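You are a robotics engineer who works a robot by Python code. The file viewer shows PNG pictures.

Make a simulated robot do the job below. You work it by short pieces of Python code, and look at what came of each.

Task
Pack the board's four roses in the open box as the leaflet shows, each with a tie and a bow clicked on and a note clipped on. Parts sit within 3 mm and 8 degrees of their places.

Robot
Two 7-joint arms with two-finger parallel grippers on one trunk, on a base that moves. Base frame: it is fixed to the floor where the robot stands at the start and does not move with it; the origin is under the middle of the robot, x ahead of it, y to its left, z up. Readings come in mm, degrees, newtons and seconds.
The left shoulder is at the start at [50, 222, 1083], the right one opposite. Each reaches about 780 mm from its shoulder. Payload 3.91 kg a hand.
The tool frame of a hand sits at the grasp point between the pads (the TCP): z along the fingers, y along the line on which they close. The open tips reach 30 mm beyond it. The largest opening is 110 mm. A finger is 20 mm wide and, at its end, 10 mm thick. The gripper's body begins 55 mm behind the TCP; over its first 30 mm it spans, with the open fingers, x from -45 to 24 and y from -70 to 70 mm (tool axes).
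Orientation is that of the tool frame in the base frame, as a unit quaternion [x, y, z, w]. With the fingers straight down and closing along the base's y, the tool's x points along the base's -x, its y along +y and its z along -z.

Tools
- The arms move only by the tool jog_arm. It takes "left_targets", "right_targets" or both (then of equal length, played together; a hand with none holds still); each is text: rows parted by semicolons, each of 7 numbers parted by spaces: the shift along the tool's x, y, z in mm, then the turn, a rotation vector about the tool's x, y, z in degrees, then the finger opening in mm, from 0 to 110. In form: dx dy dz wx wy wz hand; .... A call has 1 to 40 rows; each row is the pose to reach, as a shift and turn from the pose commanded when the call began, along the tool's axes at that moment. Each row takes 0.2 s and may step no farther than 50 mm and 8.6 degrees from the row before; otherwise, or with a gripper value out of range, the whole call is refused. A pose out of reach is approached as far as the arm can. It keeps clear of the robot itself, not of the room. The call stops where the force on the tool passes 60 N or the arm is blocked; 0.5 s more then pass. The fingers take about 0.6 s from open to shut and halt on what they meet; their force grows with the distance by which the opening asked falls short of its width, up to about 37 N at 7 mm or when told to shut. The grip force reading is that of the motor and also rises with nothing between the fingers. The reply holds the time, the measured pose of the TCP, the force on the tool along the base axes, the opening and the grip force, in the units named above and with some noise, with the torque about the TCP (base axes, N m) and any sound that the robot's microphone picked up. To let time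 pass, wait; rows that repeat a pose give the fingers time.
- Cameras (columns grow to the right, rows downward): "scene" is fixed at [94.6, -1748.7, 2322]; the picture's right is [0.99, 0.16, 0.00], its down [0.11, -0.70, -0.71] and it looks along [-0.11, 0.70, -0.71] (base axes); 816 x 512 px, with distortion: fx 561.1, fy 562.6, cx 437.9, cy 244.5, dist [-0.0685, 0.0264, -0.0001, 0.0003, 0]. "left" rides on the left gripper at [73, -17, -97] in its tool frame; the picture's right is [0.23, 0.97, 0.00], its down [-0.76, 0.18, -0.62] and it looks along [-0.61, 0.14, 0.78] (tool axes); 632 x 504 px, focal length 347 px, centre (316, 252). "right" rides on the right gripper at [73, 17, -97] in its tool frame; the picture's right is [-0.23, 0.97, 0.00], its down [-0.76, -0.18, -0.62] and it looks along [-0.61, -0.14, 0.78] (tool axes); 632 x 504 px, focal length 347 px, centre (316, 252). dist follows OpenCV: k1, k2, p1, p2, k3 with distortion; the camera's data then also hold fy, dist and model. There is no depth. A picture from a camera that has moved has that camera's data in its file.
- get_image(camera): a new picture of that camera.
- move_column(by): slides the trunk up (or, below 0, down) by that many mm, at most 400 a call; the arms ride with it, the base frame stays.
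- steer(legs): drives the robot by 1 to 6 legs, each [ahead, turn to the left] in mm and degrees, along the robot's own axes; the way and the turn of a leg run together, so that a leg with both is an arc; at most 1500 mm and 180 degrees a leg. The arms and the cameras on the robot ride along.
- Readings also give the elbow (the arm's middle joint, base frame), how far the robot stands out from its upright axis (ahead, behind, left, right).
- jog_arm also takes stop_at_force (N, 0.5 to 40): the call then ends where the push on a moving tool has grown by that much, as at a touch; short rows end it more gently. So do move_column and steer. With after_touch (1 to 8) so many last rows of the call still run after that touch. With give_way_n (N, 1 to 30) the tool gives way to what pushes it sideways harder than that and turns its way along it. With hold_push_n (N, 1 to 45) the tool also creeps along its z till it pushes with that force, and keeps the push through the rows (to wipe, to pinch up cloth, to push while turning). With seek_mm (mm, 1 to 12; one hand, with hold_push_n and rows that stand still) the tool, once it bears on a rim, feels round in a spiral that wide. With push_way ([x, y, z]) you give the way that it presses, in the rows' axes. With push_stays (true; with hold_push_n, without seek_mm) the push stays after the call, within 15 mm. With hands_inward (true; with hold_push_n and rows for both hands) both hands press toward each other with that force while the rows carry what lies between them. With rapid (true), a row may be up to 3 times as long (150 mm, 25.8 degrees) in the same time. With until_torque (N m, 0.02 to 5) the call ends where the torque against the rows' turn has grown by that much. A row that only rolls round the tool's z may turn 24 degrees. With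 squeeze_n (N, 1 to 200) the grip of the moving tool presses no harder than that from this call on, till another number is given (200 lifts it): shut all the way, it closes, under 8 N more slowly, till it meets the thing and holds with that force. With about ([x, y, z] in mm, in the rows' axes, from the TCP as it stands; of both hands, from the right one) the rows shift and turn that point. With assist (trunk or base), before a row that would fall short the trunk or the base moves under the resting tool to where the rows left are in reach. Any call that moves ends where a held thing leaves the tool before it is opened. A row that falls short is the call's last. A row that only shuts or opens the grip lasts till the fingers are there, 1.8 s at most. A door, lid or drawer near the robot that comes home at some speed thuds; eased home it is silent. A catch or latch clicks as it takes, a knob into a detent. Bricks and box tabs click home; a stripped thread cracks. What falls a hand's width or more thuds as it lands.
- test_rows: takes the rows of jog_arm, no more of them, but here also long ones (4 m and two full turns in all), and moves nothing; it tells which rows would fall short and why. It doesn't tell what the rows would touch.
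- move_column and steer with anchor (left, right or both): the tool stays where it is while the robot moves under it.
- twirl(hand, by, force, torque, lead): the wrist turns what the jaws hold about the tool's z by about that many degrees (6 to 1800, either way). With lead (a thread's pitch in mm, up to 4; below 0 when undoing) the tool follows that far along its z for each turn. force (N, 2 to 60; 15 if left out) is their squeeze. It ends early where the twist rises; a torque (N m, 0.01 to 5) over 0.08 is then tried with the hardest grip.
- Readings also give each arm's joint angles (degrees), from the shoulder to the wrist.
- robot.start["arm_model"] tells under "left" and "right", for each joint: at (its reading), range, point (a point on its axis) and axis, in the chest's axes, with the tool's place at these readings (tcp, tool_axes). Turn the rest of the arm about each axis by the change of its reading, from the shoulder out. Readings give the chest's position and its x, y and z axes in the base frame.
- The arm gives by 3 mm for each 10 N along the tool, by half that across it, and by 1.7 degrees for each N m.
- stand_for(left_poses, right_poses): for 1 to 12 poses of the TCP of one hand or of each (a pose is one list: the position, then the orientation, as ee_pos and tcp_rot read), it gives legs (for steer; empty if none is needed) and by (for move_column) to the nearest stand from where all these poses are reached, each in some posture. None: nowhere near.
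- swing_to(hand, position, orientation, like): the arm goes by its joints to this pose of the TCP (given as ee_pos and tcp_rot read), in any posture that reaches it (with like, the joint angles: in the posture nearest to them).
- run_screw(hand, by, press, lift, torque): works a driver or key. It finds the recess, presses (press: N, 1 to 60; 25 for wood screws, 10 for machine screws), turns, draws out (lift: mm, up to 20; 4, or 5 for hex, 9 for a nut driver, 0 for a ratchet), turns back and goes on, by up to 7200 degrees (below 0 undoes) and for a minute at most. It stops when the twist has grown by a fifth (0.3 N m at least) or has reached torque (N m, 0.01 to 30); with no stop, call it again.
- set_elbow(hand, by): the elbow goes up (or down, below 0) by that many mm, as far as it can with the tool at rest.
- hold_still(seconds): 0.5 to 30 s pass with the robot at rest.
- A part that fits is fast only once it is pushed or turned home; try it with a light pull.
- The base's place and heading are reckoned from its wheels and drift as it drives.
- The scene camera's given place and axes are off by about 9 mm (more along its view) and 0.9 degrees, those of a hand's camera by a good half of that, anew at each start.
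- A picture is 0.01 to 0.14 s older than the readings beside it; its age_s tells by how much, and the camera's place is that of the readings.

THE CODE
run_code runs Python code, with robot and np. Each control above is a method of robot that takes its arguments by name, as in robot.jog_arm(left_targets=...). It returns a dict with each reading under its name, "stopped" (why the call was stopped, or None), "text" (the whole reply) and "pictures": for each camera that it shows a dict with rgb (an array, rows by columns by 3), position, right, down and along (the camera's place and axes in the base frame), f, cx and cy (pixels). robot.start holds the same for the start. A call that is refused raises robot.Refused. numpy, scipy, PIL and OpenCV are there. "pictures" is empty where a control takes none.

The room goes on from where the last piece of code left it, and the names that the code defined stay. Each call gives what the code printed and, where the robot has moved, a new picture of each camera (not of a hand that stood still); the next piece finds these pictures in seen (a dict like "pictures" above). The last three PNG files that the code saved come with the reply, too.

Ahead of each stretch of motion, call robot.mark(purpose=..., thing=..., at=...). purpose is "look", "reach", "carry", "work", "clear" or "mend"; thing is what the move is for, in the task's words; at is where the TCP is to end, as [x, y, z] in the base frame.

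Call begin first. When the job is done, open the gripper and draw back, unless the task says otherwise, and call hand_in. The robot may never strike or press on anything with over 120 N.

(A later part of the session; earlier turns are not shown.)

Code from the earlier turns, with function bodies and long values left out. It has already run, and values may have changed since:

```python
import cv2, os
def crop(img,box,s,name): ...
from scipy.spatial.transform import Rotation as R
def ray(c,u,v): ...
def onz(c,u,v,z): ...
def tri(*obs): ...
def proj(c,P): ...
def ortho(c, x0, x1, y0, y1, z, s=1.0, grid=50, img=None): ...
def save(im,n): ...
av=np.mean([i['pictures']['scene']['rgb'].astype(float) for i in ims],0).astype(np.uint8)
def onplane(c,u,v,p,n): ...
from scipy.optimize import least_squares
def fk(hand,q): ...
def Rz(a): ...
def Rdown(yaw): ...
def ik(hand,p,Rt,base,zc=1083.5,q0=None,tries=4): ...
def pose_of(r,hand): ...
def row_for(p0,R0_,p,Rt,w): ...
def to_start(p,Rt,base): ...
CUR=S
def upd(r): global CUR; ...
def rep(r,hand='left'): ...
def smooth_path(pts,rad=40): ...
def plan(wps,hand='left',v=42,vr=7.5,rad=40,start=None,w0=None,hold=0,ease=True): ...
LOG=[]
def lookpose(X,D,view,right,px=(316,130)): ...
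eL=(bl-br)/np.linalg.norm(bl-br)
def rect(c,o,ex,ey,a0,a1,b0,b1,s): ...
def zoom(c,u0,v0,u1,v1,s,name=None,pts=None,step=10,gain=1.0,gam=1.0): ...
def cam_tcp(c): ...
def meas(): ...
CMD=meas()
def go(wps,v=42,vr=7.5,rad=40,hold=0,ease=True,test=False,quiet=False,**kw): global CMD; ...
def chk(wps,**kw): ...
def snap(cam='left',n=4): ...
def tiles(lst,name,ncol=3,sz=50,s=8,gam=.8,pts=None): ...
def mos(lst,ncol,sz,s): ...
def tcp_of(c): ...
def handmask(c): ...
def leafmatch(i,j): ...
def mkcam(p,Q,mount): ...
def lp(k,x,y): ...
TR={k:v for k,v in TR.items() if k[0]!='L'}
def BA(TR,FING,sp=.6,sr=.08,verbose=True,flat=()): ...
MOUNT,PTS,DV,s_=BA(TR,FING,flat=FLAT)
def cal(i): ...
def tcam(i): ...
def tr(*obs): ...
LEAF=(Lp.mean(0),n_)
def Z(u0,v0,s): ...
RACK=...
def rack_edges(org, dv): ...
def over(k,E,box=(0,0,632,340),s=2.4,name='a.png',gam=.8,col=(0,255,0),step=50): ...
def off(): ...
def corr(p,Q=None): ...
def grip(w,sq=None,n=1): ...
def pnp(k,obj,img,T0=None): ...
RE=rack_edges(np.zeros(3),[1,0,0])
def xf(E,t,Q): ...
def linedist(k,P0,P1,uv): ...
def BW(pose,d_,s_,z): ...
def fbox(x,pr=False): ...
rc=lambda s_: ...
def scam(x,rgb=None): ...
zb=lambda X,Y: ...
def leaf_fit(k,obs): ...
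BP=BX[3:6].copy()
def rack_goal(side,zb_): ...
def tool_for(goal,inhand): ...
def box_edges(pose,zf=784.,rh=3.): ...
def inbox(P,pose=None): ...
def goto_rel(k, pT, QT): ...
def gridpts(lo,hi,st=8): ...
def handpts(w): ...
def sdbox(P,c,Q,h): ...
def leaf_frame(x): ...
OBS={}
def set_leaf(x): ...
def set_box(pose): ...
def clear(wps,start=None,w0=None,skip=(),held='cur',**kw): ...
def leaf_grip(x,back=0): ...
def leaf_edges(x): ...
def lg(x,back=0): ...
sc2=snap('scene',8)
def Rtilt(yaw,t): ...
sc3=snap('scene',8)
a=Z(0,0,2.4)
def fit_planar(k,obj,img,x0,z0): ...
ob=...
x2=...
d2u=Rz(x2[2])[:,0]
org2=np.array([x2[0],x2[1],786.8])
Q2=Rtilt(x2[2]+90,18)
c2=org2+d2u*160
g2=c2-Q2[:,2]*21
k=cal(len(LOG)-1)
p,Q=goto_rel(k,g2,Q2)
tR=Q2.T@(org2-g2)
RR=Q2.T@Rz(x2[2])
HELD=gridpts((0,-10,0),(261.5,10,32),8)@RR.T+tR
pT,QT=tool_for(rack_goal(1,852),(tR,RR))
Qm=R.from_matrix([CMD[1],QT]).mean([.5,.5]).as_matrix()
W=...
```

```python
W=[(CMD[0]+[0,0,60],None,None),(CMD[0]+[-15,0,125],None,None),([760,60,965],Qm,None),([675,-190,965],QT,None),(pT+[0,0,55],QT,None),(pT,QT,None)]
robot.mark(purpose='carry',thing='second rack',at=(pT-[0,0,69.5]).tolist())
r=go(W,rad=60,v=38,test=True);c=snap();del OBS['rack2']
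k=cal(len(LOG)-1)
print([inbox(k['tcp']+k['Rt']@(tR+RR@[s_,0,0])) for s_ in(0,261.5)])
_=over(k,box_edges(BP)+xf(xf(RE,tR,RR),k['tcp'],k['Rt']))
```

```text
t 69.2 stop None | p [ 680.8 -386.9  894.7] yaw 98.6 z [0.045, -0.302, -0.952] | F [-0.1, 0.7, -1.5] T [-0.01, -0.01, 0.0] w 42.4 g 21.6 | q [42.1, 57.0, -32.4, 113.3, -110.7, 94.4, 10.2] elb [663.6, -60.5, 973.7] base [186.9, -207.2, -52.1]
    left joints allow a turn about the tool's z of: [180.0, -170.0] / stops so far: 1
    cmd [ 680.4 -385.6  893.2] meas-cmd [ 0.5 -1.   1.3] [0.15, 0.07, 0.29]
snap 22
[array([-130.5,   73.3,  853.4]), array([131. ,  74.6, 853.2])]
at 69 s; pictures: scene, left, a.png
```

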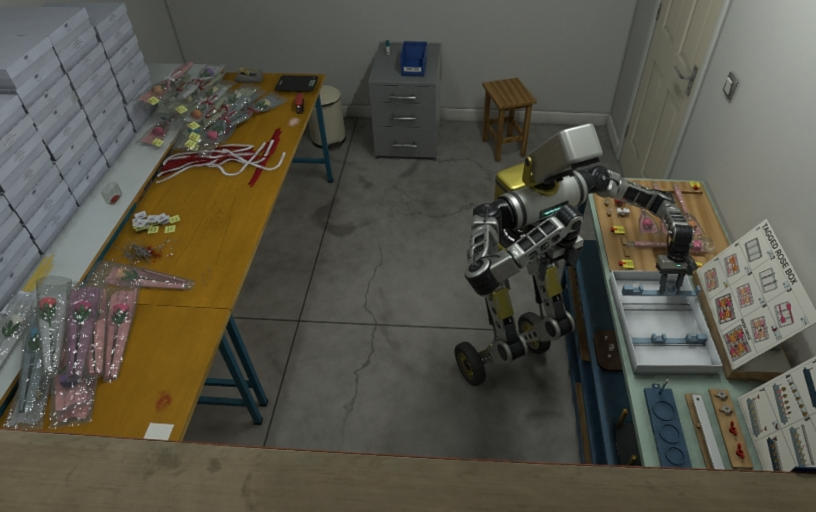

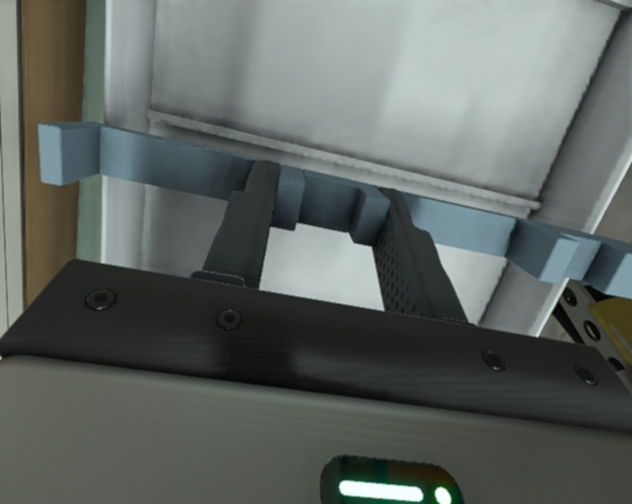

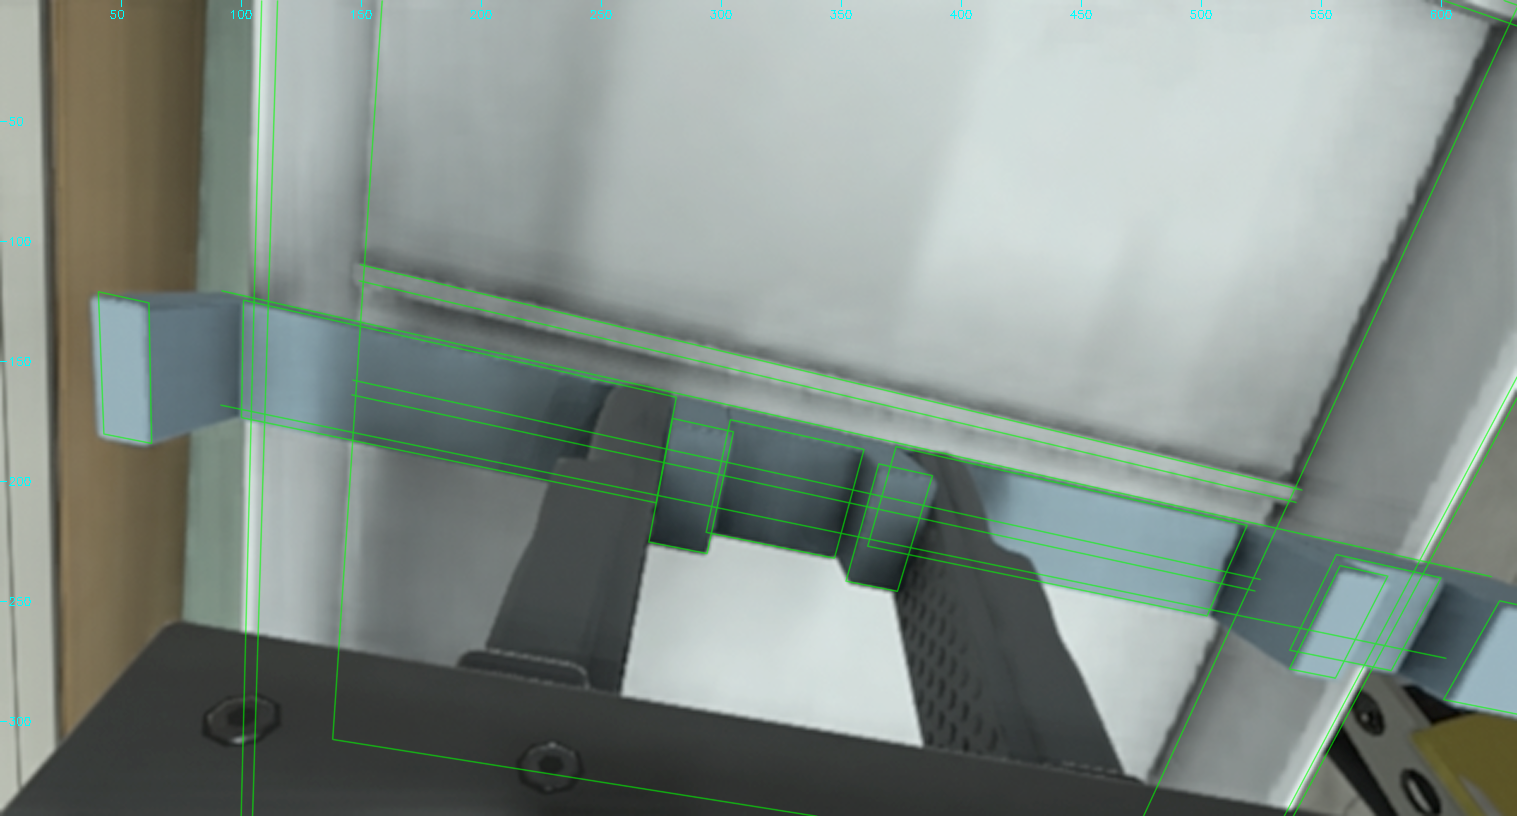

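```python
from scipy.ndimage import map_coordinates,gaussian_filter
def fingermask(w,grow=3):
    m=np.ones((504,632),np.uint8);tc=mkcam(np.zeros(3),np.eye(3),MOUNT)
    cv2.fillPoly(m,[np.array([[0,345],[66,257],[80,256],[598,343],[632,385],[632,504],[0,504]])],0)
    for sg in(-1,1):
        for lo,hi in(((-10,w/2,0),(10,w/2+10.5,30)),((-12,w/2,-55),(12,w/2+20,9)),((-14,w/2,-55),(14,w/2+24,-28))):
            P=np.array([[x,sg*y,z] for x in(lo[0],hi[0]) for y in(lo[1],hi[1]) for z in(lo[2],hi[2])])
            cv2.fillConvexPoly(m,cv2.convexHull(proj(tc,P).round().astype(np.int32)),0)
    return cv2.erode(m,np.ones((2*grow+1,2*grow+1),np.uint8))
def edgefit(k,model,x0,mask,sig,rs=(6,3,2),chan=None,thr=4,step=4,verbose=True):
    # model(x) -> list of (P0,P1,dark_dir); dark_dir: 3D direction toward the darker side (None: any)
    g=gaussian_filter(k['rgb'].astype(float).mean(2) if chan is None else chan,.7);x=np.array(x0,float);x0=x.copy()
    for r_ in rs:
        ob=[]
        for ei,(P0,P1,dk) in enumerate(model(x)):
            n=max(3,int(np.linalg.norm(P1-P0)/step));T_=(np.arange(n)+.5)/n;Pw=P0+T_[:,None]*(P1-P0)
            ok=(Pw-k['position'])@k['along']>20
            uv=proj(k,Pw);tg=proj(k,Pw+(P1-P0)/np.linalg.norm(P1-P0)*.5)-uv;tg/=np.linalg.norm(tg,axis=1)[:,None];nr=np.c_[-tg[:,1],tg[:,0]]
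            if dk is not None: nr*=np.sign(((proj(k,Pw+np.array(dk)*.5)-uv)*nr).sum(1))[:,None]
            for i in range(n):
                u,v=uv[i]
                if not ok[i] or not(r_+2<u<629-r_ and r_+2<v<500-r_) or not mask[int(v),int(u)]:continue
                ts=np.arange(-r_-.5,r_+.51,.25);pr=np.mean([map_coordinates(g,[v+ts*nr[i,1]+j*tg[i,1],u+ts*nr[i,0]+j*tg[i,0]],order=1) for j in(-1,0,1)],0)
                gr=-(pr[4:]-pr[:-4]);gr=np.abs(gr) if dk is None else gr;j=gr.argmax()
                if gr[j]<thr or j in(0,len(gr)-1):continue
                wv=np.maximum(gr-gr[j]*.7,0)*(np.abs(np.arange(len(gr))-j)<=5);t=(wv*ts[2:-2]).sum()/wv.sum()
                ob.append((ei,T_[i],uv[i]+t*nr[i],nr[i]))
        if len(ob)<4: print('edgefit: too few');return x
        ei=np.array([o_[0] for o_ in ob]);tt=np.array([o_[1] for o_ in ob]);U=np.array([o_[2] for o_ in ob]);N=np.array([o_[3] for o_ in ob])
        def f(x):
            m=model(x);A=np.array([e[0] for e in m])[ei];B=np.array([e[1] for e in m])[ei]
            return np.r_[((proj(k,A+tt[:,None]*(B-A))-U)*N).sum(1)/.5,(x-x0)/sig]
        s=least_squares(f,x,loss='soft_l1');x=s.x
    if verbose:print('edgefit',np.round(x,2).tolist(),'n',dict(zip(*[a.tolist() for a in np.unique(ei,return_counts=True)])),'med px',np.round(np.median(np.abs(s.fun[:len(ob)]))*.5,2))
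    return x
def cutmask(m,k,P,grow=4):
    m=m.copy();P=P[(P-k['position'])@k['along']>15];t=np.zeros_like(m);cv2.fillConvexPoly(t,cv2.convexHull(proj(k,P).round().astype(np.int32)),1)
    m[cv2.dilate(t,np.ones((2*grow+1,2*grow+1),np.uint8))>0]=0;return m
HO=134.8
def boxmodel(x):
    pose=x[:3];zr=833.5+x[3];ex=Rz(pose[2])[:,0];ey=Rz(pose[2])[:,1]
    return [(BW(pose,HO,-195,zr),BW(pose,HO,195,zr),ex),(BW(pose,-HO,-195,zr),BW(pose,-HO,195,zr),-ex),(BW(pose,-125,59.04,787+x[3]),BW(pose,125,59.04,787+x[3]),-ey)]
ii=len(LOG)-1
m=cutmask(fingermask(42),k,HELD@k['Rt'].T+k['tcp'])
xb=edgefit(k,boxmodel,[*BP,0],m,np.array([3,3,1,2]))
def rackmodel(x):
    Q=R.from_rotvec(x[3:],degrees=True).as_matrix()@RR;t=tR+RR@[160,0,20]+x[:3]-Q@[160,0,20];W=lambda *p:t+Q@np.array(p,float);E=[]
    for s0,s1,h in RACK:
        if h==32 and not 130<s0<180:E+=[(W(s0,-8,h),W(s0,8,h),None),(W(s1,-8,h),W(s1,8,h),None),(W(s0+1,-10,h),W(s1-1,-10,h),None),(W(s0+1,10,h),W(s1-1,10,h),None)]
        if h==6:E+=[(W(s0+8,-10,h),W(s1-8,-10,h),None),(W(s0+8,10,h),W(s1-8,10,h),None)]
    return E
ch=LOG[ii]['rgb'].astype(float);ch=ch.mean(2)+2*(ch[...,2]-ch[...,0])
xr=edgefit(tcam(ii),rackmodel,np.zeros(6),fingermask(42),np.array([1,1,1,.5,.5,.5]),rs=(3,2),chan=ch,step=2)
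```

```text
edgefit [664.46, -470.61, 8.36, -0.3] n {0: 19, 1: 16, 2: 62} med px 0.11
edgefit [0.0, -0.3, -1.07, -0.23, 0.4, -0.06] n {1: 7, 3: 6, 4: 8, 5: 8, 6: 3, 7: 3, 8: 21, 9: 4, 10: 18, 11: 13, 12: 7, 13: 8, 14: 3, 15: 3} med px 0.25
at 69 s; pictures: none, as the robot has not moved
```

```python
Qn=R.from_rotvec(xr[3:],degrees=True).as_matrix()@RR;tR=tR+RR@[160,0,20]+xr[:3]*[1,1,.5]-Qn@[160,0,20];RR=Qn
BP0=BP.copy();BP=xb[:3].copy()
p,Q=goto_rel(k,*tool_for(rack_goal(1,782.5),(tR,RR)));print(p-CMD[0])
BP=(BP0+BP)/2
r=go([([p[0],p[1],CMD[0][2]-8],Q,None),(p+[0,0,8],Q,None)],v=5,rad=2,stop_at_force=3)
if not r['stopped']: r=go([(p+[0,0,-3],None,None)],v=2.5,stop_at_force=3,ease=False)
c=snap();k=cal(len(LOG)-1)
print([inbox(k['tcp']+k['Rt']@(tR+RR@[s_,0,0])) for s_ in(0,261.5)])
_=over(k,box_edges(BP)+xf(xf(RE,tR,RR),k['tcp'],k['Rt']),box=(0,80,632,340))
```

```text
[  0.3   0.6 -71.2]
t 72.7 stop None | p [ 681.5 -386.2  831.8] yaw 98.0 z [0.049, -0.302, -0.952] | F [0.4, 0.2, -0.2] T [-0.02, 0.0, -0.03] w 42.4 g 21.7 | q [34.3, 57.3, -35.3, 111.6, -116.6, 85.0, 7.9] elb [653.4, -47.2, 957.7] base [186.9, -207.2, -52.1]
    left joints allow a turn about the tool's z of: [180.0, -190.0] / stops so far: 1
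    cmd [ 680.7 -385.   829.9] meas-cmd [0.5 0.  1.6] [-0.07, -0.08, 0.02]
t 74.3 stop stopped in row 5 (left hand): the force on the tool changed by as much as was asked; the commanded pose now lies on the row's line, as far along as the tool got | p [ 680.7 -386.2  823.6] yaw 98.0 z [0.043, -0.3, -0.953] | F [1.2, -0.4, 1.0] T [-0.02, 0.16, -0.03] w 42.4 g 21.6 | q [33.5, 57.1, -35.6, 111.1, -117.0, 84.0, 7.6] elb [652.4, -42.8, 955.2] base [186.9, -207.2, -52.1]
    left joints allow a turn about the tool's z of: [180.0, -190.0] / stops so far: 1 / stopped in row 5 (left hand): the force on the tool changed by as much as was asked; the commanded pose now lies on the row's line, as far along as the tool got
    cmd [ 680.7 -385.   818.9] meas-cmd [-0.2 -1.2  4.7] [-0.06, 0.22, -0.0]
snap 23
[array([-131. ,   75.2,  783.4]), array([130.5,  74.3, 782.6])]
at 74 s; pictures: scene, left, a.png
```

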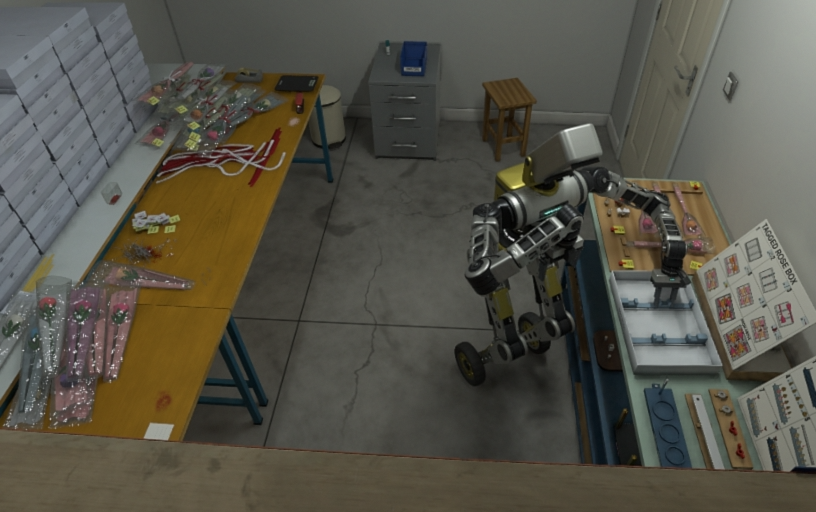

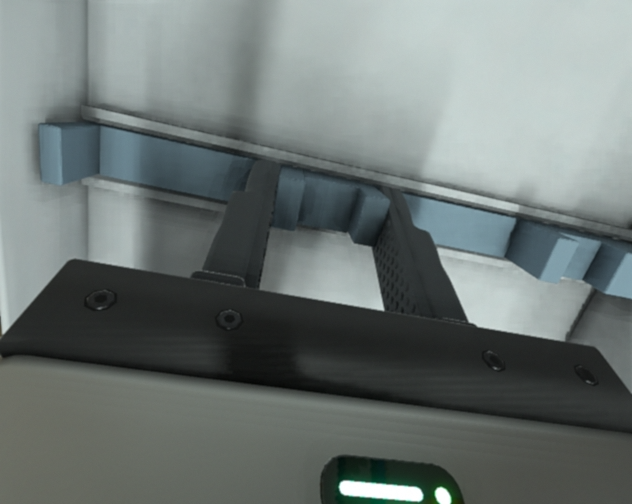

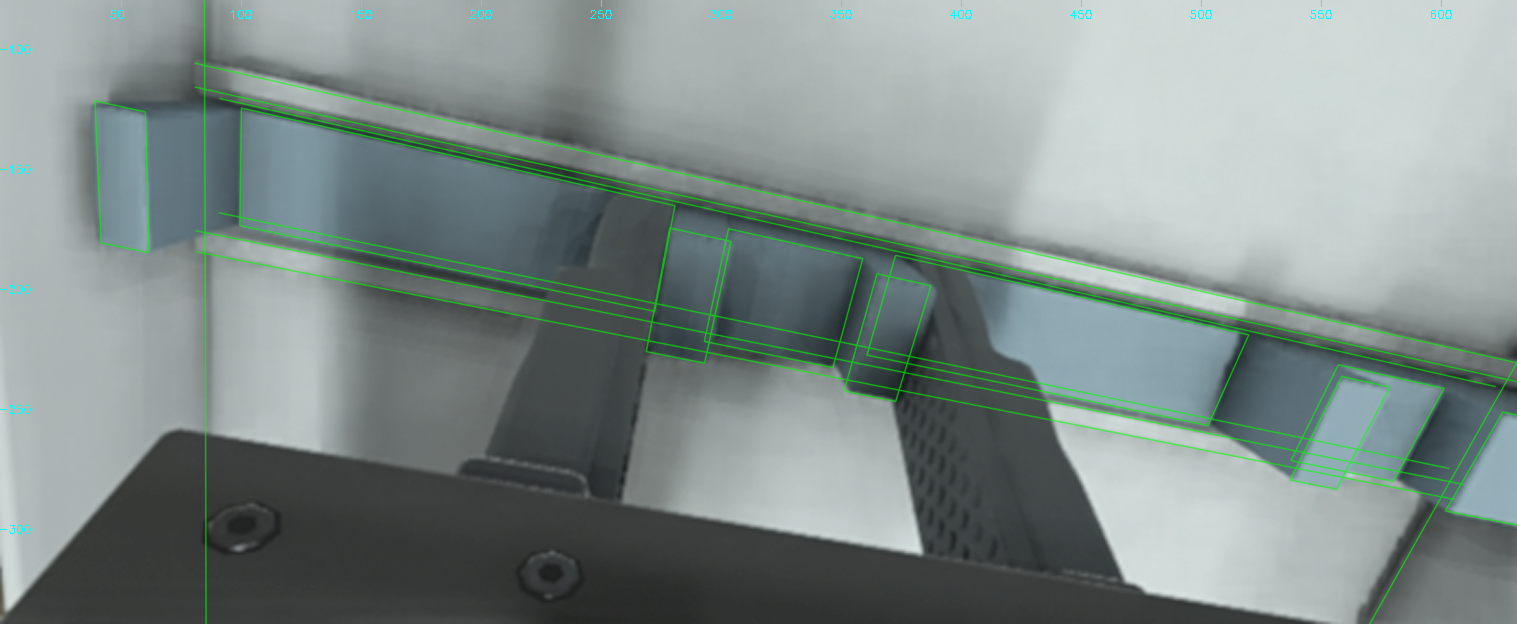

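```python
k2=cal(2);ex=-eL-LEAF[1]*(-eL@LEAF[1]);ex/=np.linalg.norm(ex);ey=np.cross(LEAF[1],ex);ey*=np.sign(ey[2])
# box outline corners of the plan view in picture 2
crn=np.array([[313.5,174.5],[104.5,172.5],[77.5,10],[312.5,9]])
g=LOG[2]['rgb'].astype(float).mean(2)
def darkline(p0,p1,t0,t1):
    p0,p1=np.array(p0),np.array(p1);d_=(p1-p0)/np.linalg.norm(p1-p0);n=np.array([-d_[1],d_[0]]);P=[]
    for t in np.linspace(t0,t1,30):
        q=p0+(p1-p0)*t;ts=np.arange(-3,3.01,.1);pr=map_coordinates(g,[q[1]+ts*n[1],q[0]+ts*n[0]],order=3);P.append(q+n*ts[pr.argmin()])
    l=cv2.fitLine(np.array(P,np.float32),cv2.DIST_HUBER,0,.01,.01).ravel();return np.cross([l[2],l[3],1],[l[2]+l[0]*100,l[3]+l[1]*100,1])
Ls=[darkline(crn[0],crn[1],.03,.53),darkline(crn[1],crn[2],.05,.95),darkline(crn[2],crn[3],.05,.95),darkline(crn[3],crn[0],.05,.95)]
crn=np.array([(lambda p:p[:2]/p[2])(np.cross(Ls[i-1],Ls[i])) for i in range(4)]);print(crn)
Pc=[onplane(k2,*q,*LEAF) for q in crn];print([round(np.linalg.norm(Pc[i]-Pc[i-1]),2) for i in range(4)])
ratio=(np.linalg.norm(Pc[1]-Pc[0])+np.linalg.norm(Pc[3]-Pc[2]))/(np.linalg.norm(Pc[2]-Pc[1])+np.linalg.norm(Pc[0]-Pc[3]));print(ratio)
hwp=134.;hlp=hwp*ratio;sP=6
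Hm=cv2.getPerspectiveTransform(crn.astype(np.float32),np.float32([[210-hlp,145-hwp],[210+hlp,145-hwp],[210+hlp,145+hwp],[210-hlp,145+hwp]])*sP)
PL=cv2.warpPerspective(LOG[2]['rgb'],Hm,(420*sP,290*sP),flags=cv2.INTER_CUBIC).astype(float)
from scipy.signal import find_peaks
def prof(fix,axis,lab):
    i=int((fix+(145 if axis==0 else 210))*sP);L=PL.max(2)
    pr=L[i-4:i+5].mean(0) if axis==0 else L[:,i-4:i+5].mean(1)
    pk,_=find_peaks(-pr,prominence=5);print(lab,np.round(pk/sP-(210 if axis==0 else 145),1).tolist())
for row in(-87,-29,29,87):
    prof(row,0,'row %d axis'%row)
for row in(-87,-29,29,87):
    prof(row+(12 if row<0 else -12),0,'row %d off12'%row)
prof(120,0,'rack near');prof(58,0,'between')
for s_ in(-170,-140,-120,-80,-70,-15,15,28,75,120,140,170):prof(s_,1,'col %d'%s_)
```

```text
[[310.7 174. ]
 [103.1 171.2]
 [ 76.    9.3]
 [311.2   9.1]]
[np.float64(67.26), np.float64(99.78), np.float64(67.04), np.float64(99.76)]
1.4858251670274796
row -87 axis [-199.2, -157.8, -133.0, -105.7, 2.3, 21.0, 185.7, 198.8]
row -29 axis [-199.2, -186.2, -32.5, -24.2, -2.5, 20.5, 106.2, 133.2, 158.2, 199.2]
row 29 axis [-199.0, -158.2, -132.8, -106.3, 1.8, 23.8, 32.0, 185.8, 199.2]
row 87 axis [-199.2, -185.8, -35.3, -21.7, -2.3, 105.8, 132.8, 158.2, 199.2]
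row -87 off12 [-199.2, -146.3, -105.8, -23.8, 20.5, 36.8, 54.0, 64.8, 86.2, 119.3, 198.8]
row -29 off12 [-199.2, -184.0, -86.0, -65.0, -53.0, -41.7, -35.0, -22.2, 24.5, 106.0, 146.8, 199.2]
row 29 off12 [-199.0, -146.5, -106.2, -24.3, 21.7, 34.8, 41.7, 52.5, 65.0, 85.7, 121.3, 122.5, 198.8]
row 87 off12 [-199.0, -118.3, -86.0, -65.2, -54.3, -37.2, -20.3, 25.5, 105.8, 146.7, 199.0]
rack near [-199.2, -86.7, -64.8, 64.7, 145.5, 199.0]
between [-199.0, -146.2, -55.3, -55.0, 57.7, 145.3, 199.2]
col -170 [-134.0, -40.3, -18.2, 76.3, 98.8, 133.8]
col -140 [-134.2, -127.8, -112.7, -107.8, -91.5, -83.5, -67.2, -62.0, -47.0, -40.7, -18.2, -11.7, 3.7, 9.2, 25.0, 33.2, 49.0, 54.5, 69.8, 76.3, 98.8, 134.0]
col -120 [-133.8, -126.2, -108.3, -66.3, -49.0, -40.7, -18.2, -9.5, 5.2, 8.8, 49.0, 67.8, 76.3, 98.8, 134.0]
col -80 [-133.2, -123.0, -108.3, -67.0, -51.8, -39.7, -18.8, -7.2, 8.2, 50.2, 64.3, 77.3, 97.7, 133.5]
col -70 [-133.2, -124.2, -107.8, -67.3, -51.7, -38.3, -20.3, -4.7, 8.8, 48.8, 65.3, 77.8, 96.2, 133.3]
col -15 [-134.2, -95.7, -79.7, -35.3, -23.8, 21.0, 37.0, 81.7, 93.0, 133.8]
col 15 [-134.3, -93.7, -82.3, -37.0, -21.3, 23.2, 34.7, 79.8, 95.2, 133.8]
col 28 [-133.2, -114.3, -83.2, -67.8, -62.2, -42.8, -15.7, 5.0, 52.7, 74.2, 101.2, 134.0]
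col 75 [-78.3, -65.0, -49.8, -9.0, 5.8, 19.0, 39.0, 51.3, 66.7, 107.7, 121.5, 133.3]
col 120 [-99.3, -76.8, -68.3, -53.2, -49.8, -9.5, 9.5, 17.5, 40.2, 48.7, 63.8, 107.5, 126.0, 133.8]
col 140 [-99.2, -76.8, -70.3, -55.0, -49.8, -33.8, -25.7, -9.5, -4.3, 11.0, 17.5, 40.2, 46.8, 61.8, 66.5, 83.0, 91.7, 107.3, 112.5, 127.5, 133.8]
col 170 [-134.5, -99.0, -77.0, 17.3, 40.0, 133.8]
at 74 s; pictures: none, as the robot has not moved
```

```python
LR=[(7,325,80),(8,335,125),(6,320,215),(6,355,70),(7,510,135),(8,560,175)]
tiles(LR,'a.png',ncol=3,sz=110,s=4.6,gam=.8)
save(zoom(LOG[4],130,30,410,300,4.4,step=20,gam=1.1),'b.png')
```

```text
Traceback (most recent call last):
  File "code49", line 3, in <module>
    tiles(LR,'a.png',ncol=3,sz=110,s=4.6,gam=.8)
    ~~~~~^^^^^^^^^^^^^^^^^^^^^^^^^^^^^^^^^^^^^^^
  File "code19", line 9, in tiles
    cv2.putText(t,'#%s'%(c if isinstance(c,int) else '-'),(sz*s-40,sz*s-8),0,0.6,(255,255,0),2);t[:,-2:]=255;t[-2:]=255;ts.append(t)
    ~~~~~~~~~~~^^^^^^^^^^^^^^^^^^^^^^^^^^^^^^^^^^^^^^^^^^^^^^^^^^^^^^^^^^^^^^^^^^^^^^^^^^^^^^^^
cv2.error: OpenCV(4.12.0) :-1: error: (-5:Bad argument) in function 'putText'
> Overload resolution failed:
>  - Can't parse 'org'. Sequence item with index 0 has a wrong type
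>  - Can't parse 'org'. Sequence item with index 0 has a wrong type
at 74 s; pictures: none, as the robot has not moved
```

```python
tiles(LR,'a.png',ncol=3,sz=120,s=4,gam=.8)
save(zoom(LOG[4],130,30,410,300,4,step=20,gam=1.1),'b.png')
save(zoom(LOG[5],440,0,632,240,5,step=20,gam=1.1),'c.png')
```

```text
at 74 s; pictures: a.png, b.png, c.png
```

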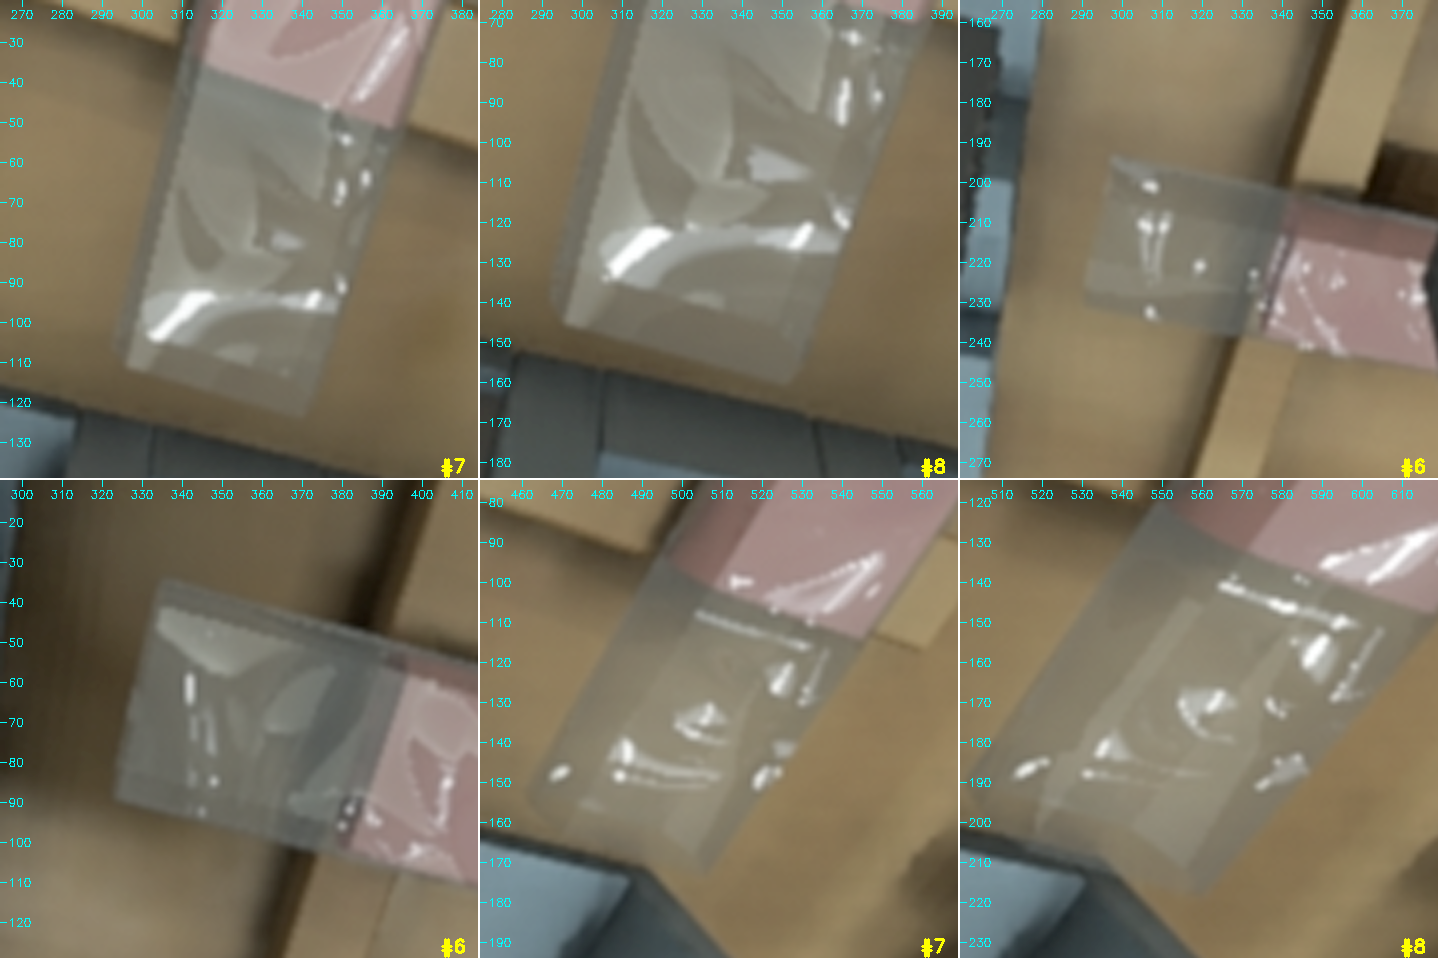

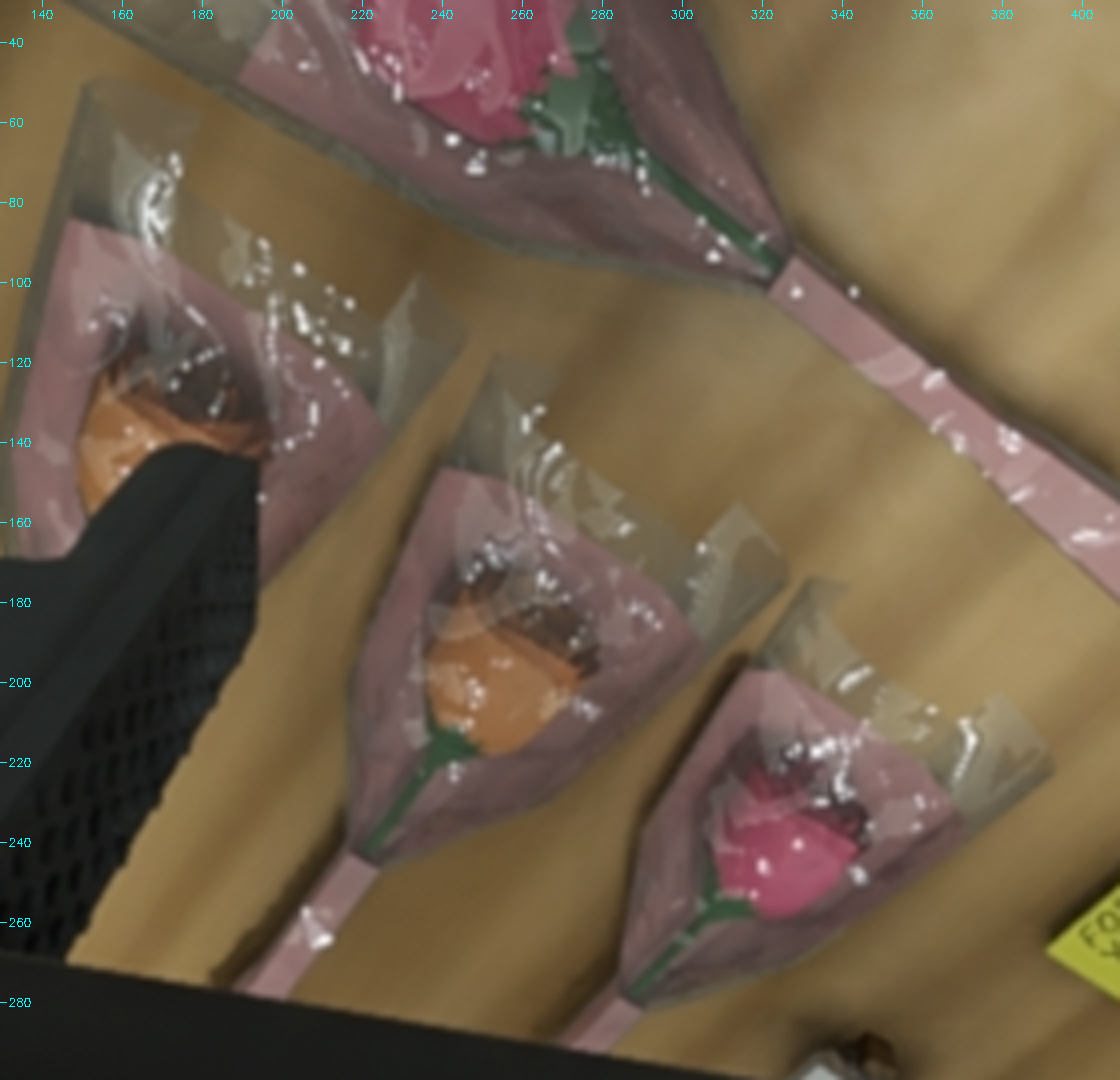

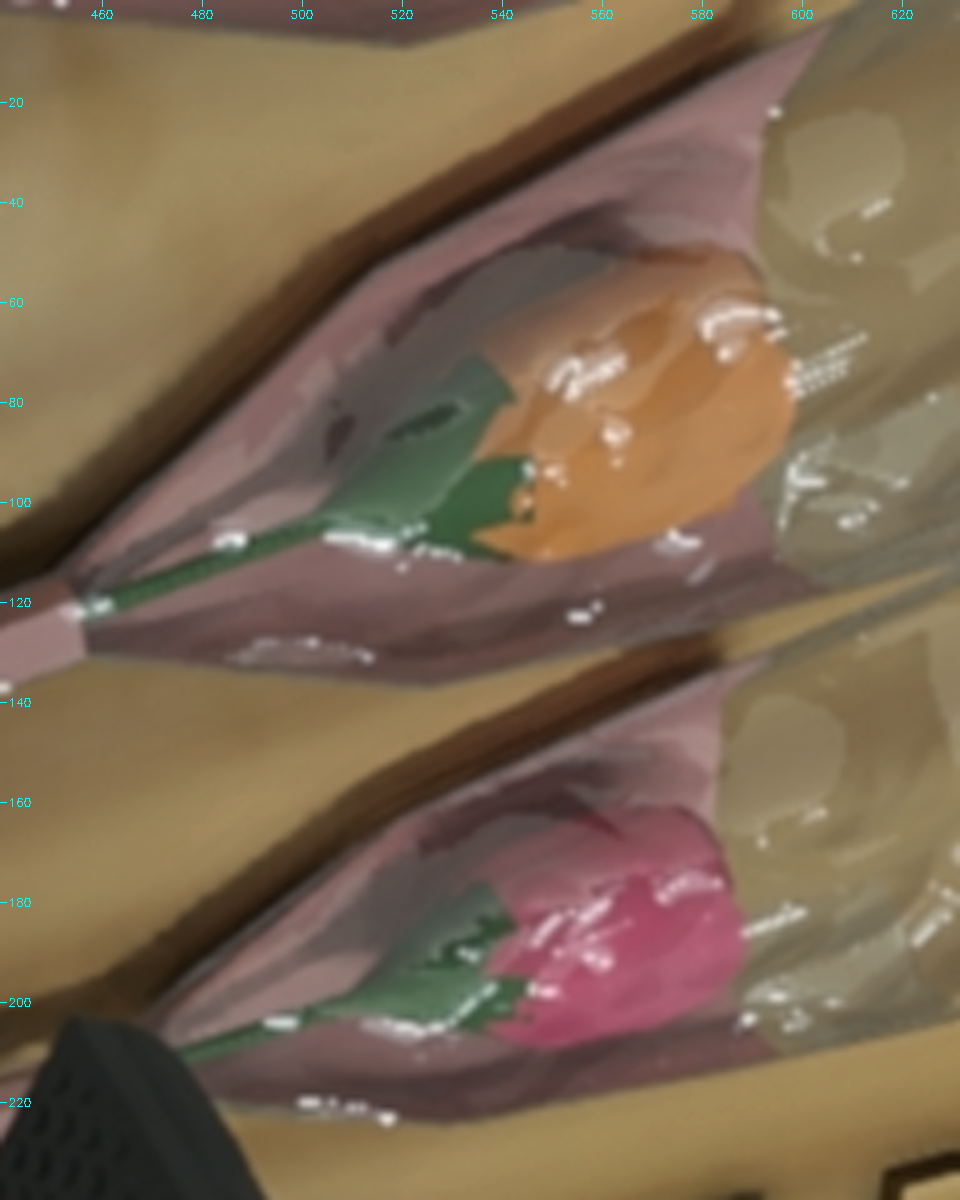

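```python
M=mos(LR,3,120,4);b4=lambda X,Y:(4,*Z(130,30,4)(X,Y));c5_=lambda X,Y:(5,*Z(440,0,5)(X,Y));f8=lambda X,Y:(8,*Z(0,0,2.4)(X,Y))
F={'tailA':[M(127,366),M(567,324)],'tailB':[M(304,416),M(790,383),M(1085,303)],
'papA':[M(203,65),f8(770,122)]+TR['e2a'],'papB':[M(392,127),f8(925,168)]+TR['e2b'],
'pmA':[b4(443,468),c5_(830,25)],'pmB':[b4(700,640),c5_(830,590)],'nkB':TR['nk2'],'nkA':[b4(352,848),c5_(75,608)],
'1pmA':[b4(737,672),c5_(768,658)],'1pmB':[b4(963,818),c5_(785,1052)],'1tailB':[M(706,874),M(1200,895)],'1papB':[M(861,637),(8,*Z(0,0,2.4)(1484,357))]}
FP={}
for n in F:FP[n],res=tr(*F[n]);print(n,FP[n],res)
nk=(FP['nkA']+FP['nkB'])/2;pp_=(FP['papA']+FP['papB'])/2;ax=(pp_-nk)/np.linalg.norm(pp_-nk);print('axis',np.round(ax,3).tolist(),np.degrees(np.arctan2(ax[1],ax[0])))
for n in list(F)[:8]:print(n,round((FP[n]-nk)@ax,1))
zc=(FP['pmA'][2]+FP['pmB'][2])/2;k4=cal(4)
for q in[(497,353),(790,578)]:t=onz(k4,*b4(*q)[1:],zc);print('mouth side',t,(t-nk)@ax)
for q in[(738,502),(556,372)]:t=onz(k4,*b4(*q)[1:],787);print('mouth bottom',t,(t-nk)@ax)
print('rose1 neck',[onz(k4,*b4(*q)[1:],812.5) for q in[(620,992),(643,1008)]])
print('rose4 neck',[onz(k4,*b4(*q)[1:],812.5) for q in[(795,258),(770,290)]], onz(k4,446,207,812.5),onz(k4,456,189,812.5))
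```

```text
tailA [735.8 288.4 823. ] [0.2, 0.2]
tailB [714.7 289.1 812.7] [0.6, 0.7, 0.6]
papA [738.1 261.6 811.8] [0.1, 0.9, 0.8, 0.3]
papB [718.4 259.1 812. ] [0.2, 0.7, 0.1, 0.9]
pmA [794.2  -4.2 800.7] [0.1, 0.1]
pmB [721.4 -14.4 808.2] [2.4, 2.4]
nkB [741.8  95.2 812.5] [0.2, 0.0, 0.2]
nkA [750.1  95.9 810.2] [0.9, 0.9]
1pmA [707.6 -11.8 801.7] [1.1, 1.1]
1pmB [634.4 -23.4 809. ] [2.3, 2.3]
1tailB [625.9 280.2 811.6] [0.6, 0.6]
1papB [630.4 250.2 812.2] [0.6, 0.6]
axis [-0.107, 0.994, 0.003] 96.13729800344284
tailA 192.9
tailB 195.8
papA 166.0
papB 165.6
pmA -104.4
pmB -106.7
nkB 0.1
nkA -0.1
mouth side [801.3 -34.9 804.4] -135.640132428748
mouth side [718.  -40.7 804.4] -132.5402207884737
mouth bottom [735.2 -40.7 787. ] -134.42739877194558
mouth bottom [787.3 -34.8 787. ] -134.0978738112544
rose1 neck [array([665.2,  84.4, 812.5]), array([656.1,  84.7, 812.5])]
rose4 neck [array([769.4, -94.2, 812.5]), array([768.8, -86.3, 812.5])] [609.2 -99.5 812.5] [ 619.3 -117.5  812.5]
at 74 s; pictures: none, as the robot has not moved
```

```python
HELD=None;WNOW=11
PROF=[(0,41,19.5),(87,33,19.5),(134,5.3,5.6),(182,5.3,5.6),(215,8.4,5.8),(265,10.7,6),(330,10.7,6)]
def rose_edges():
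    E=[];A=np.array
    for (r0,w0,h0),(r1,w1,h1) in zip(PROF,PROF[1:]):
        for sg in(-1,1):E.append((A([r0,sg*w0,0]),A([r1,sg*w1,0])))
    E+=[(A([134,-4.2,5.6]),A([134,4.2,5.6])),(A([299.7,-9.9,5.6]),A([299.7,9.9,5.6])),(A([330,-10.7,6]),A([330,10.7,6]))]
    for r_,w_,t_ in((0,41,25),(29,37,22)):
        q=[(w_,0),(t_,-19.5),(-t_,-19.5),(-w_,0)]+([(-t_,19.5),(t_,19.5),(w_,0)] if r_==0 else [])
        E+=[(A([r_,*q[i]]),A([r_,*q[i+1]])) for i in range(len(q)-1)]
    return E
ROSE=rose_edges()
ROSEP=np.array([[r_,sy*np.interp(r_,[p[0] for p in PROF],[p[1] for p in PROF]),sz*np.interp(r_,[p[0] for p in PROF],[p[2] for p in PROF])] for r_ in np.arange(0,331,7.5) for sy,sz in((1,0),(-1,0),(.6,1),(-.6,1),(.6,-1),(-.6,-1))])
def rose_pose(neck,ang,z=806.6): Q=Rz(ang);return np.array([neck[0],neck[1],z])-Q[:,0]*134,Q
RO={1:rose_pose((660.6,84.6),97),2:rose_pose((746,95.5),96.1),4:rose_pose((769.1,-90.2),186.6)}
for n_ in(1,2,3):OBS['rose%d'%n_]=(np.array([{1:668,2:753,3:839}[n_],{1:18,2:28,3:38}[n_],807.]),Rz(6.3),np.array([42,68,21.]))
OBS['rose4']=(np.array([836,-82,807.]),Rz(6.6),np.array([68,42,21.]))
OBS['racks']=(BW(BP,0,0,798),Rz(BP[2]),np.array([131,86,17.]))
RG=153
gq=RO[4][0]+RO[4][1][:,0]*RG+[0,0,21];print(gq)
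robot.mark(purpose='clear',thing='second rack',at=(CMD[0]+[0,0,80]).tolist())
r=grip(62)
robot.mark(purpose='reach',thing='pink rose',at=gq.tolist())
W=[(CMD[0]+[0,0,50],None,62),(CMD[0]+[0,10,100],None,55),(gq+[0,-30,105],Rdown(15),36),(gq+[0,0,55],Rdown(6.6),36)]
clear(W,skip=('racks',))
r=go(W,test=True);c=snap();k=cal(len(LOG)-1)
_=over(k,xf(ROSE,*RO[4]))
```

```text
[750.2 -92.4 827.6]
t 75.1 stop None | p [ 682.5 -385.6  824.1] yaw 98.0 z [0.043, -0.3, -0.953] | F [-0.3, 0.3, -0.1] T [-0.01, -0.02, 0.04] w 61.8 g 0.1 | q [33.6, 57.2, -35.6, 110.9, -116.9, 84.0, 7.4] elb [653.0, -45.6, 955.2] base [186.9, -207.2, -52.1]
    left joints allow a turn about the tool's z of: [180.0, -190.0] / stops so far: 1
clearance {'hand-table': (21.9, 0.02), 'hand-rose4': (26.0, 1.0), 'hand-rose2': (33.9, 1.0)}
t 79.1 stop None | p [750.  -91.9 883.8] yaw 6.9 z [0.002, 0.004, -1.0] | F [0.5, -0.4, 0.6] T [0.02, -0.02, 0.01] w 35.9 g 0.0 | q [34.7, 116.5, -57.0, 113.0, -76.3, 64.9, -120.7] elb [573.5, 104.9, 1191.2] base [186.9, -207.2, -52.1]
    left joints allow a turn about the tool's z of: [50.0, -330.0] / stops so far: 1
    cmd [750.2 -92.4 882.6] meas-cmd [-0.   1.1  0.7] [0.21, -0.04, 0.22]
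snap 24
at 79 s; pictures: scene, left, a.png
```

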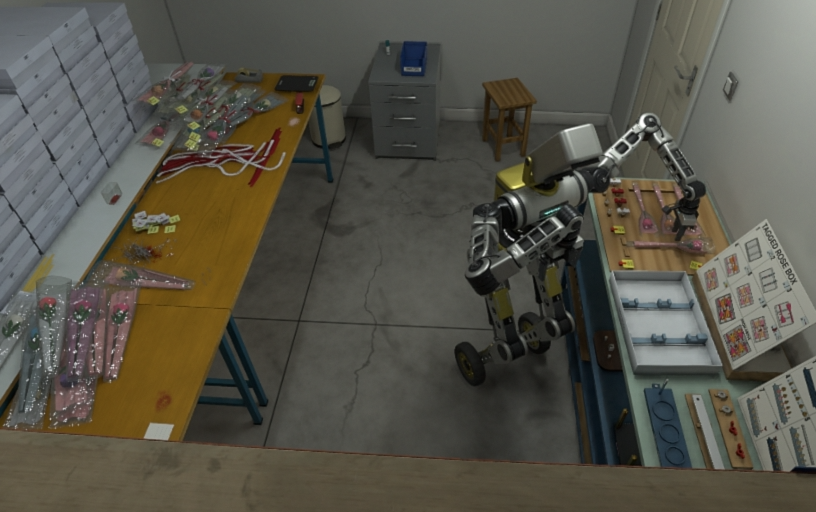

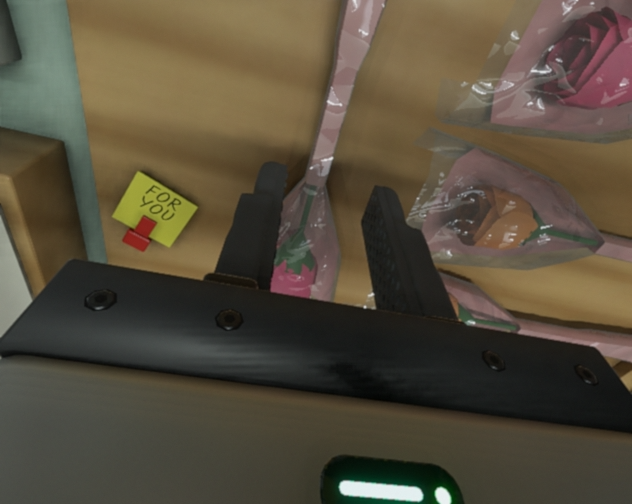

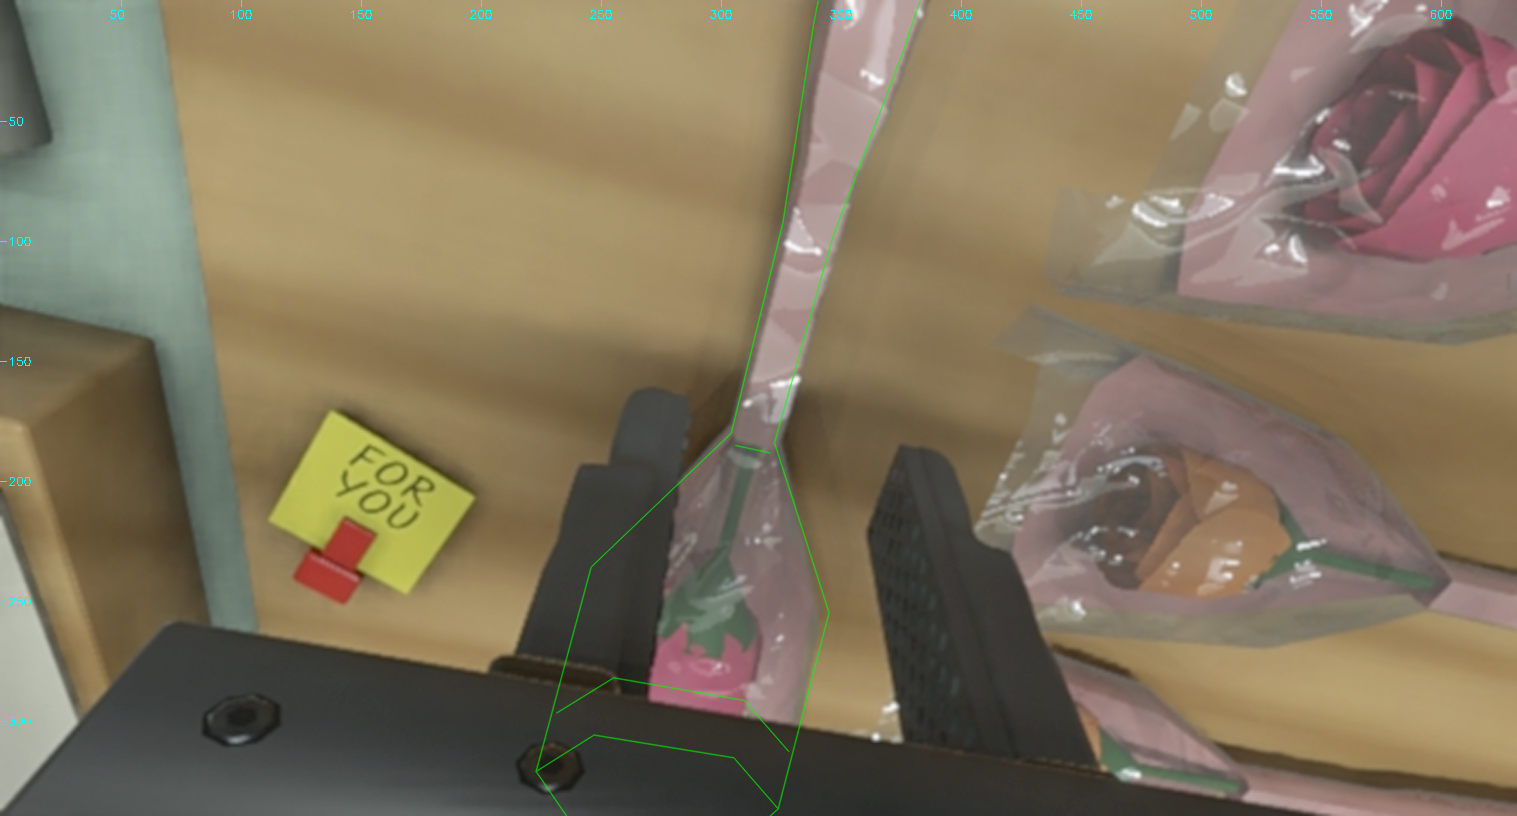

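```python
a=Z(0,0,2.4)
print([onz(k,*a(*q),812.3) for q in[(734,444),(772,452),(828,0),(927,0)]])
p,Q=goto_rel(k,gq+[0,.7,0],Rdown(6.9))
r=go([(p,Q,26)],v=20)
r=grip(0,12);c=snap();ii=len(LOG)-1
tS=Rdown(6.9).T@(RO[4][0]-gq);RS=Rdown(6.9).T@Rz(186.9)
_=over(tcam(ii),xf(ROSE,tS,RS),box=(200,0,460,320),s=3.5,step=20)
```

```text
[array([769.3, -94.8, 812.3]), array([768.2, -85.8, 812.3]), array([ 685.2, -107.3,  812.3]), array([679.4, -91.6, 812.3])]
t 80.4 stop None | p [750.9 -93.1 827.7] yaw 6.9 z [0.002, 0.004, -1.0] | F [0.5, 0.1, -0.1] T [0.02, 0.0, -0.02] w 26.4 g 0.0 | q [31.2, 111.0, -61.9, 111.2, -82.0, 57.5, -118.0] elb [596.0, 95.2, 1172.2] base [186.9, -207.2, -52.1]
    left joints allow a turn about the tool's z of: [50.0, -290.0] / stops so far: 1
    cmd [750.3 -92.8 826.9] meas-cmd [0.3 1.  0.4] [0.45, 0.01, 0.15]
t 82.0 stop None | p [751.  -93.1 827.6] yaw 6.9 z [0.002, 0.004, -1.0] | F [-0.3, -1.0, -0.3] T [0.0, -0.02, -0.04] w 11.3 g 14.6 | q [31.2, 111.0, -61.9, 111.2, -82.0, 57.5, -118.0] elb [596.0, 95.2, 1172.2] base [186.9, -207.2, -52.1]
    left joints allow a turn about the tool's z of: [50.0, -290.0] / stops so far: 1
snap 25
at 82 s; pictures: scene, left, a.png
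```

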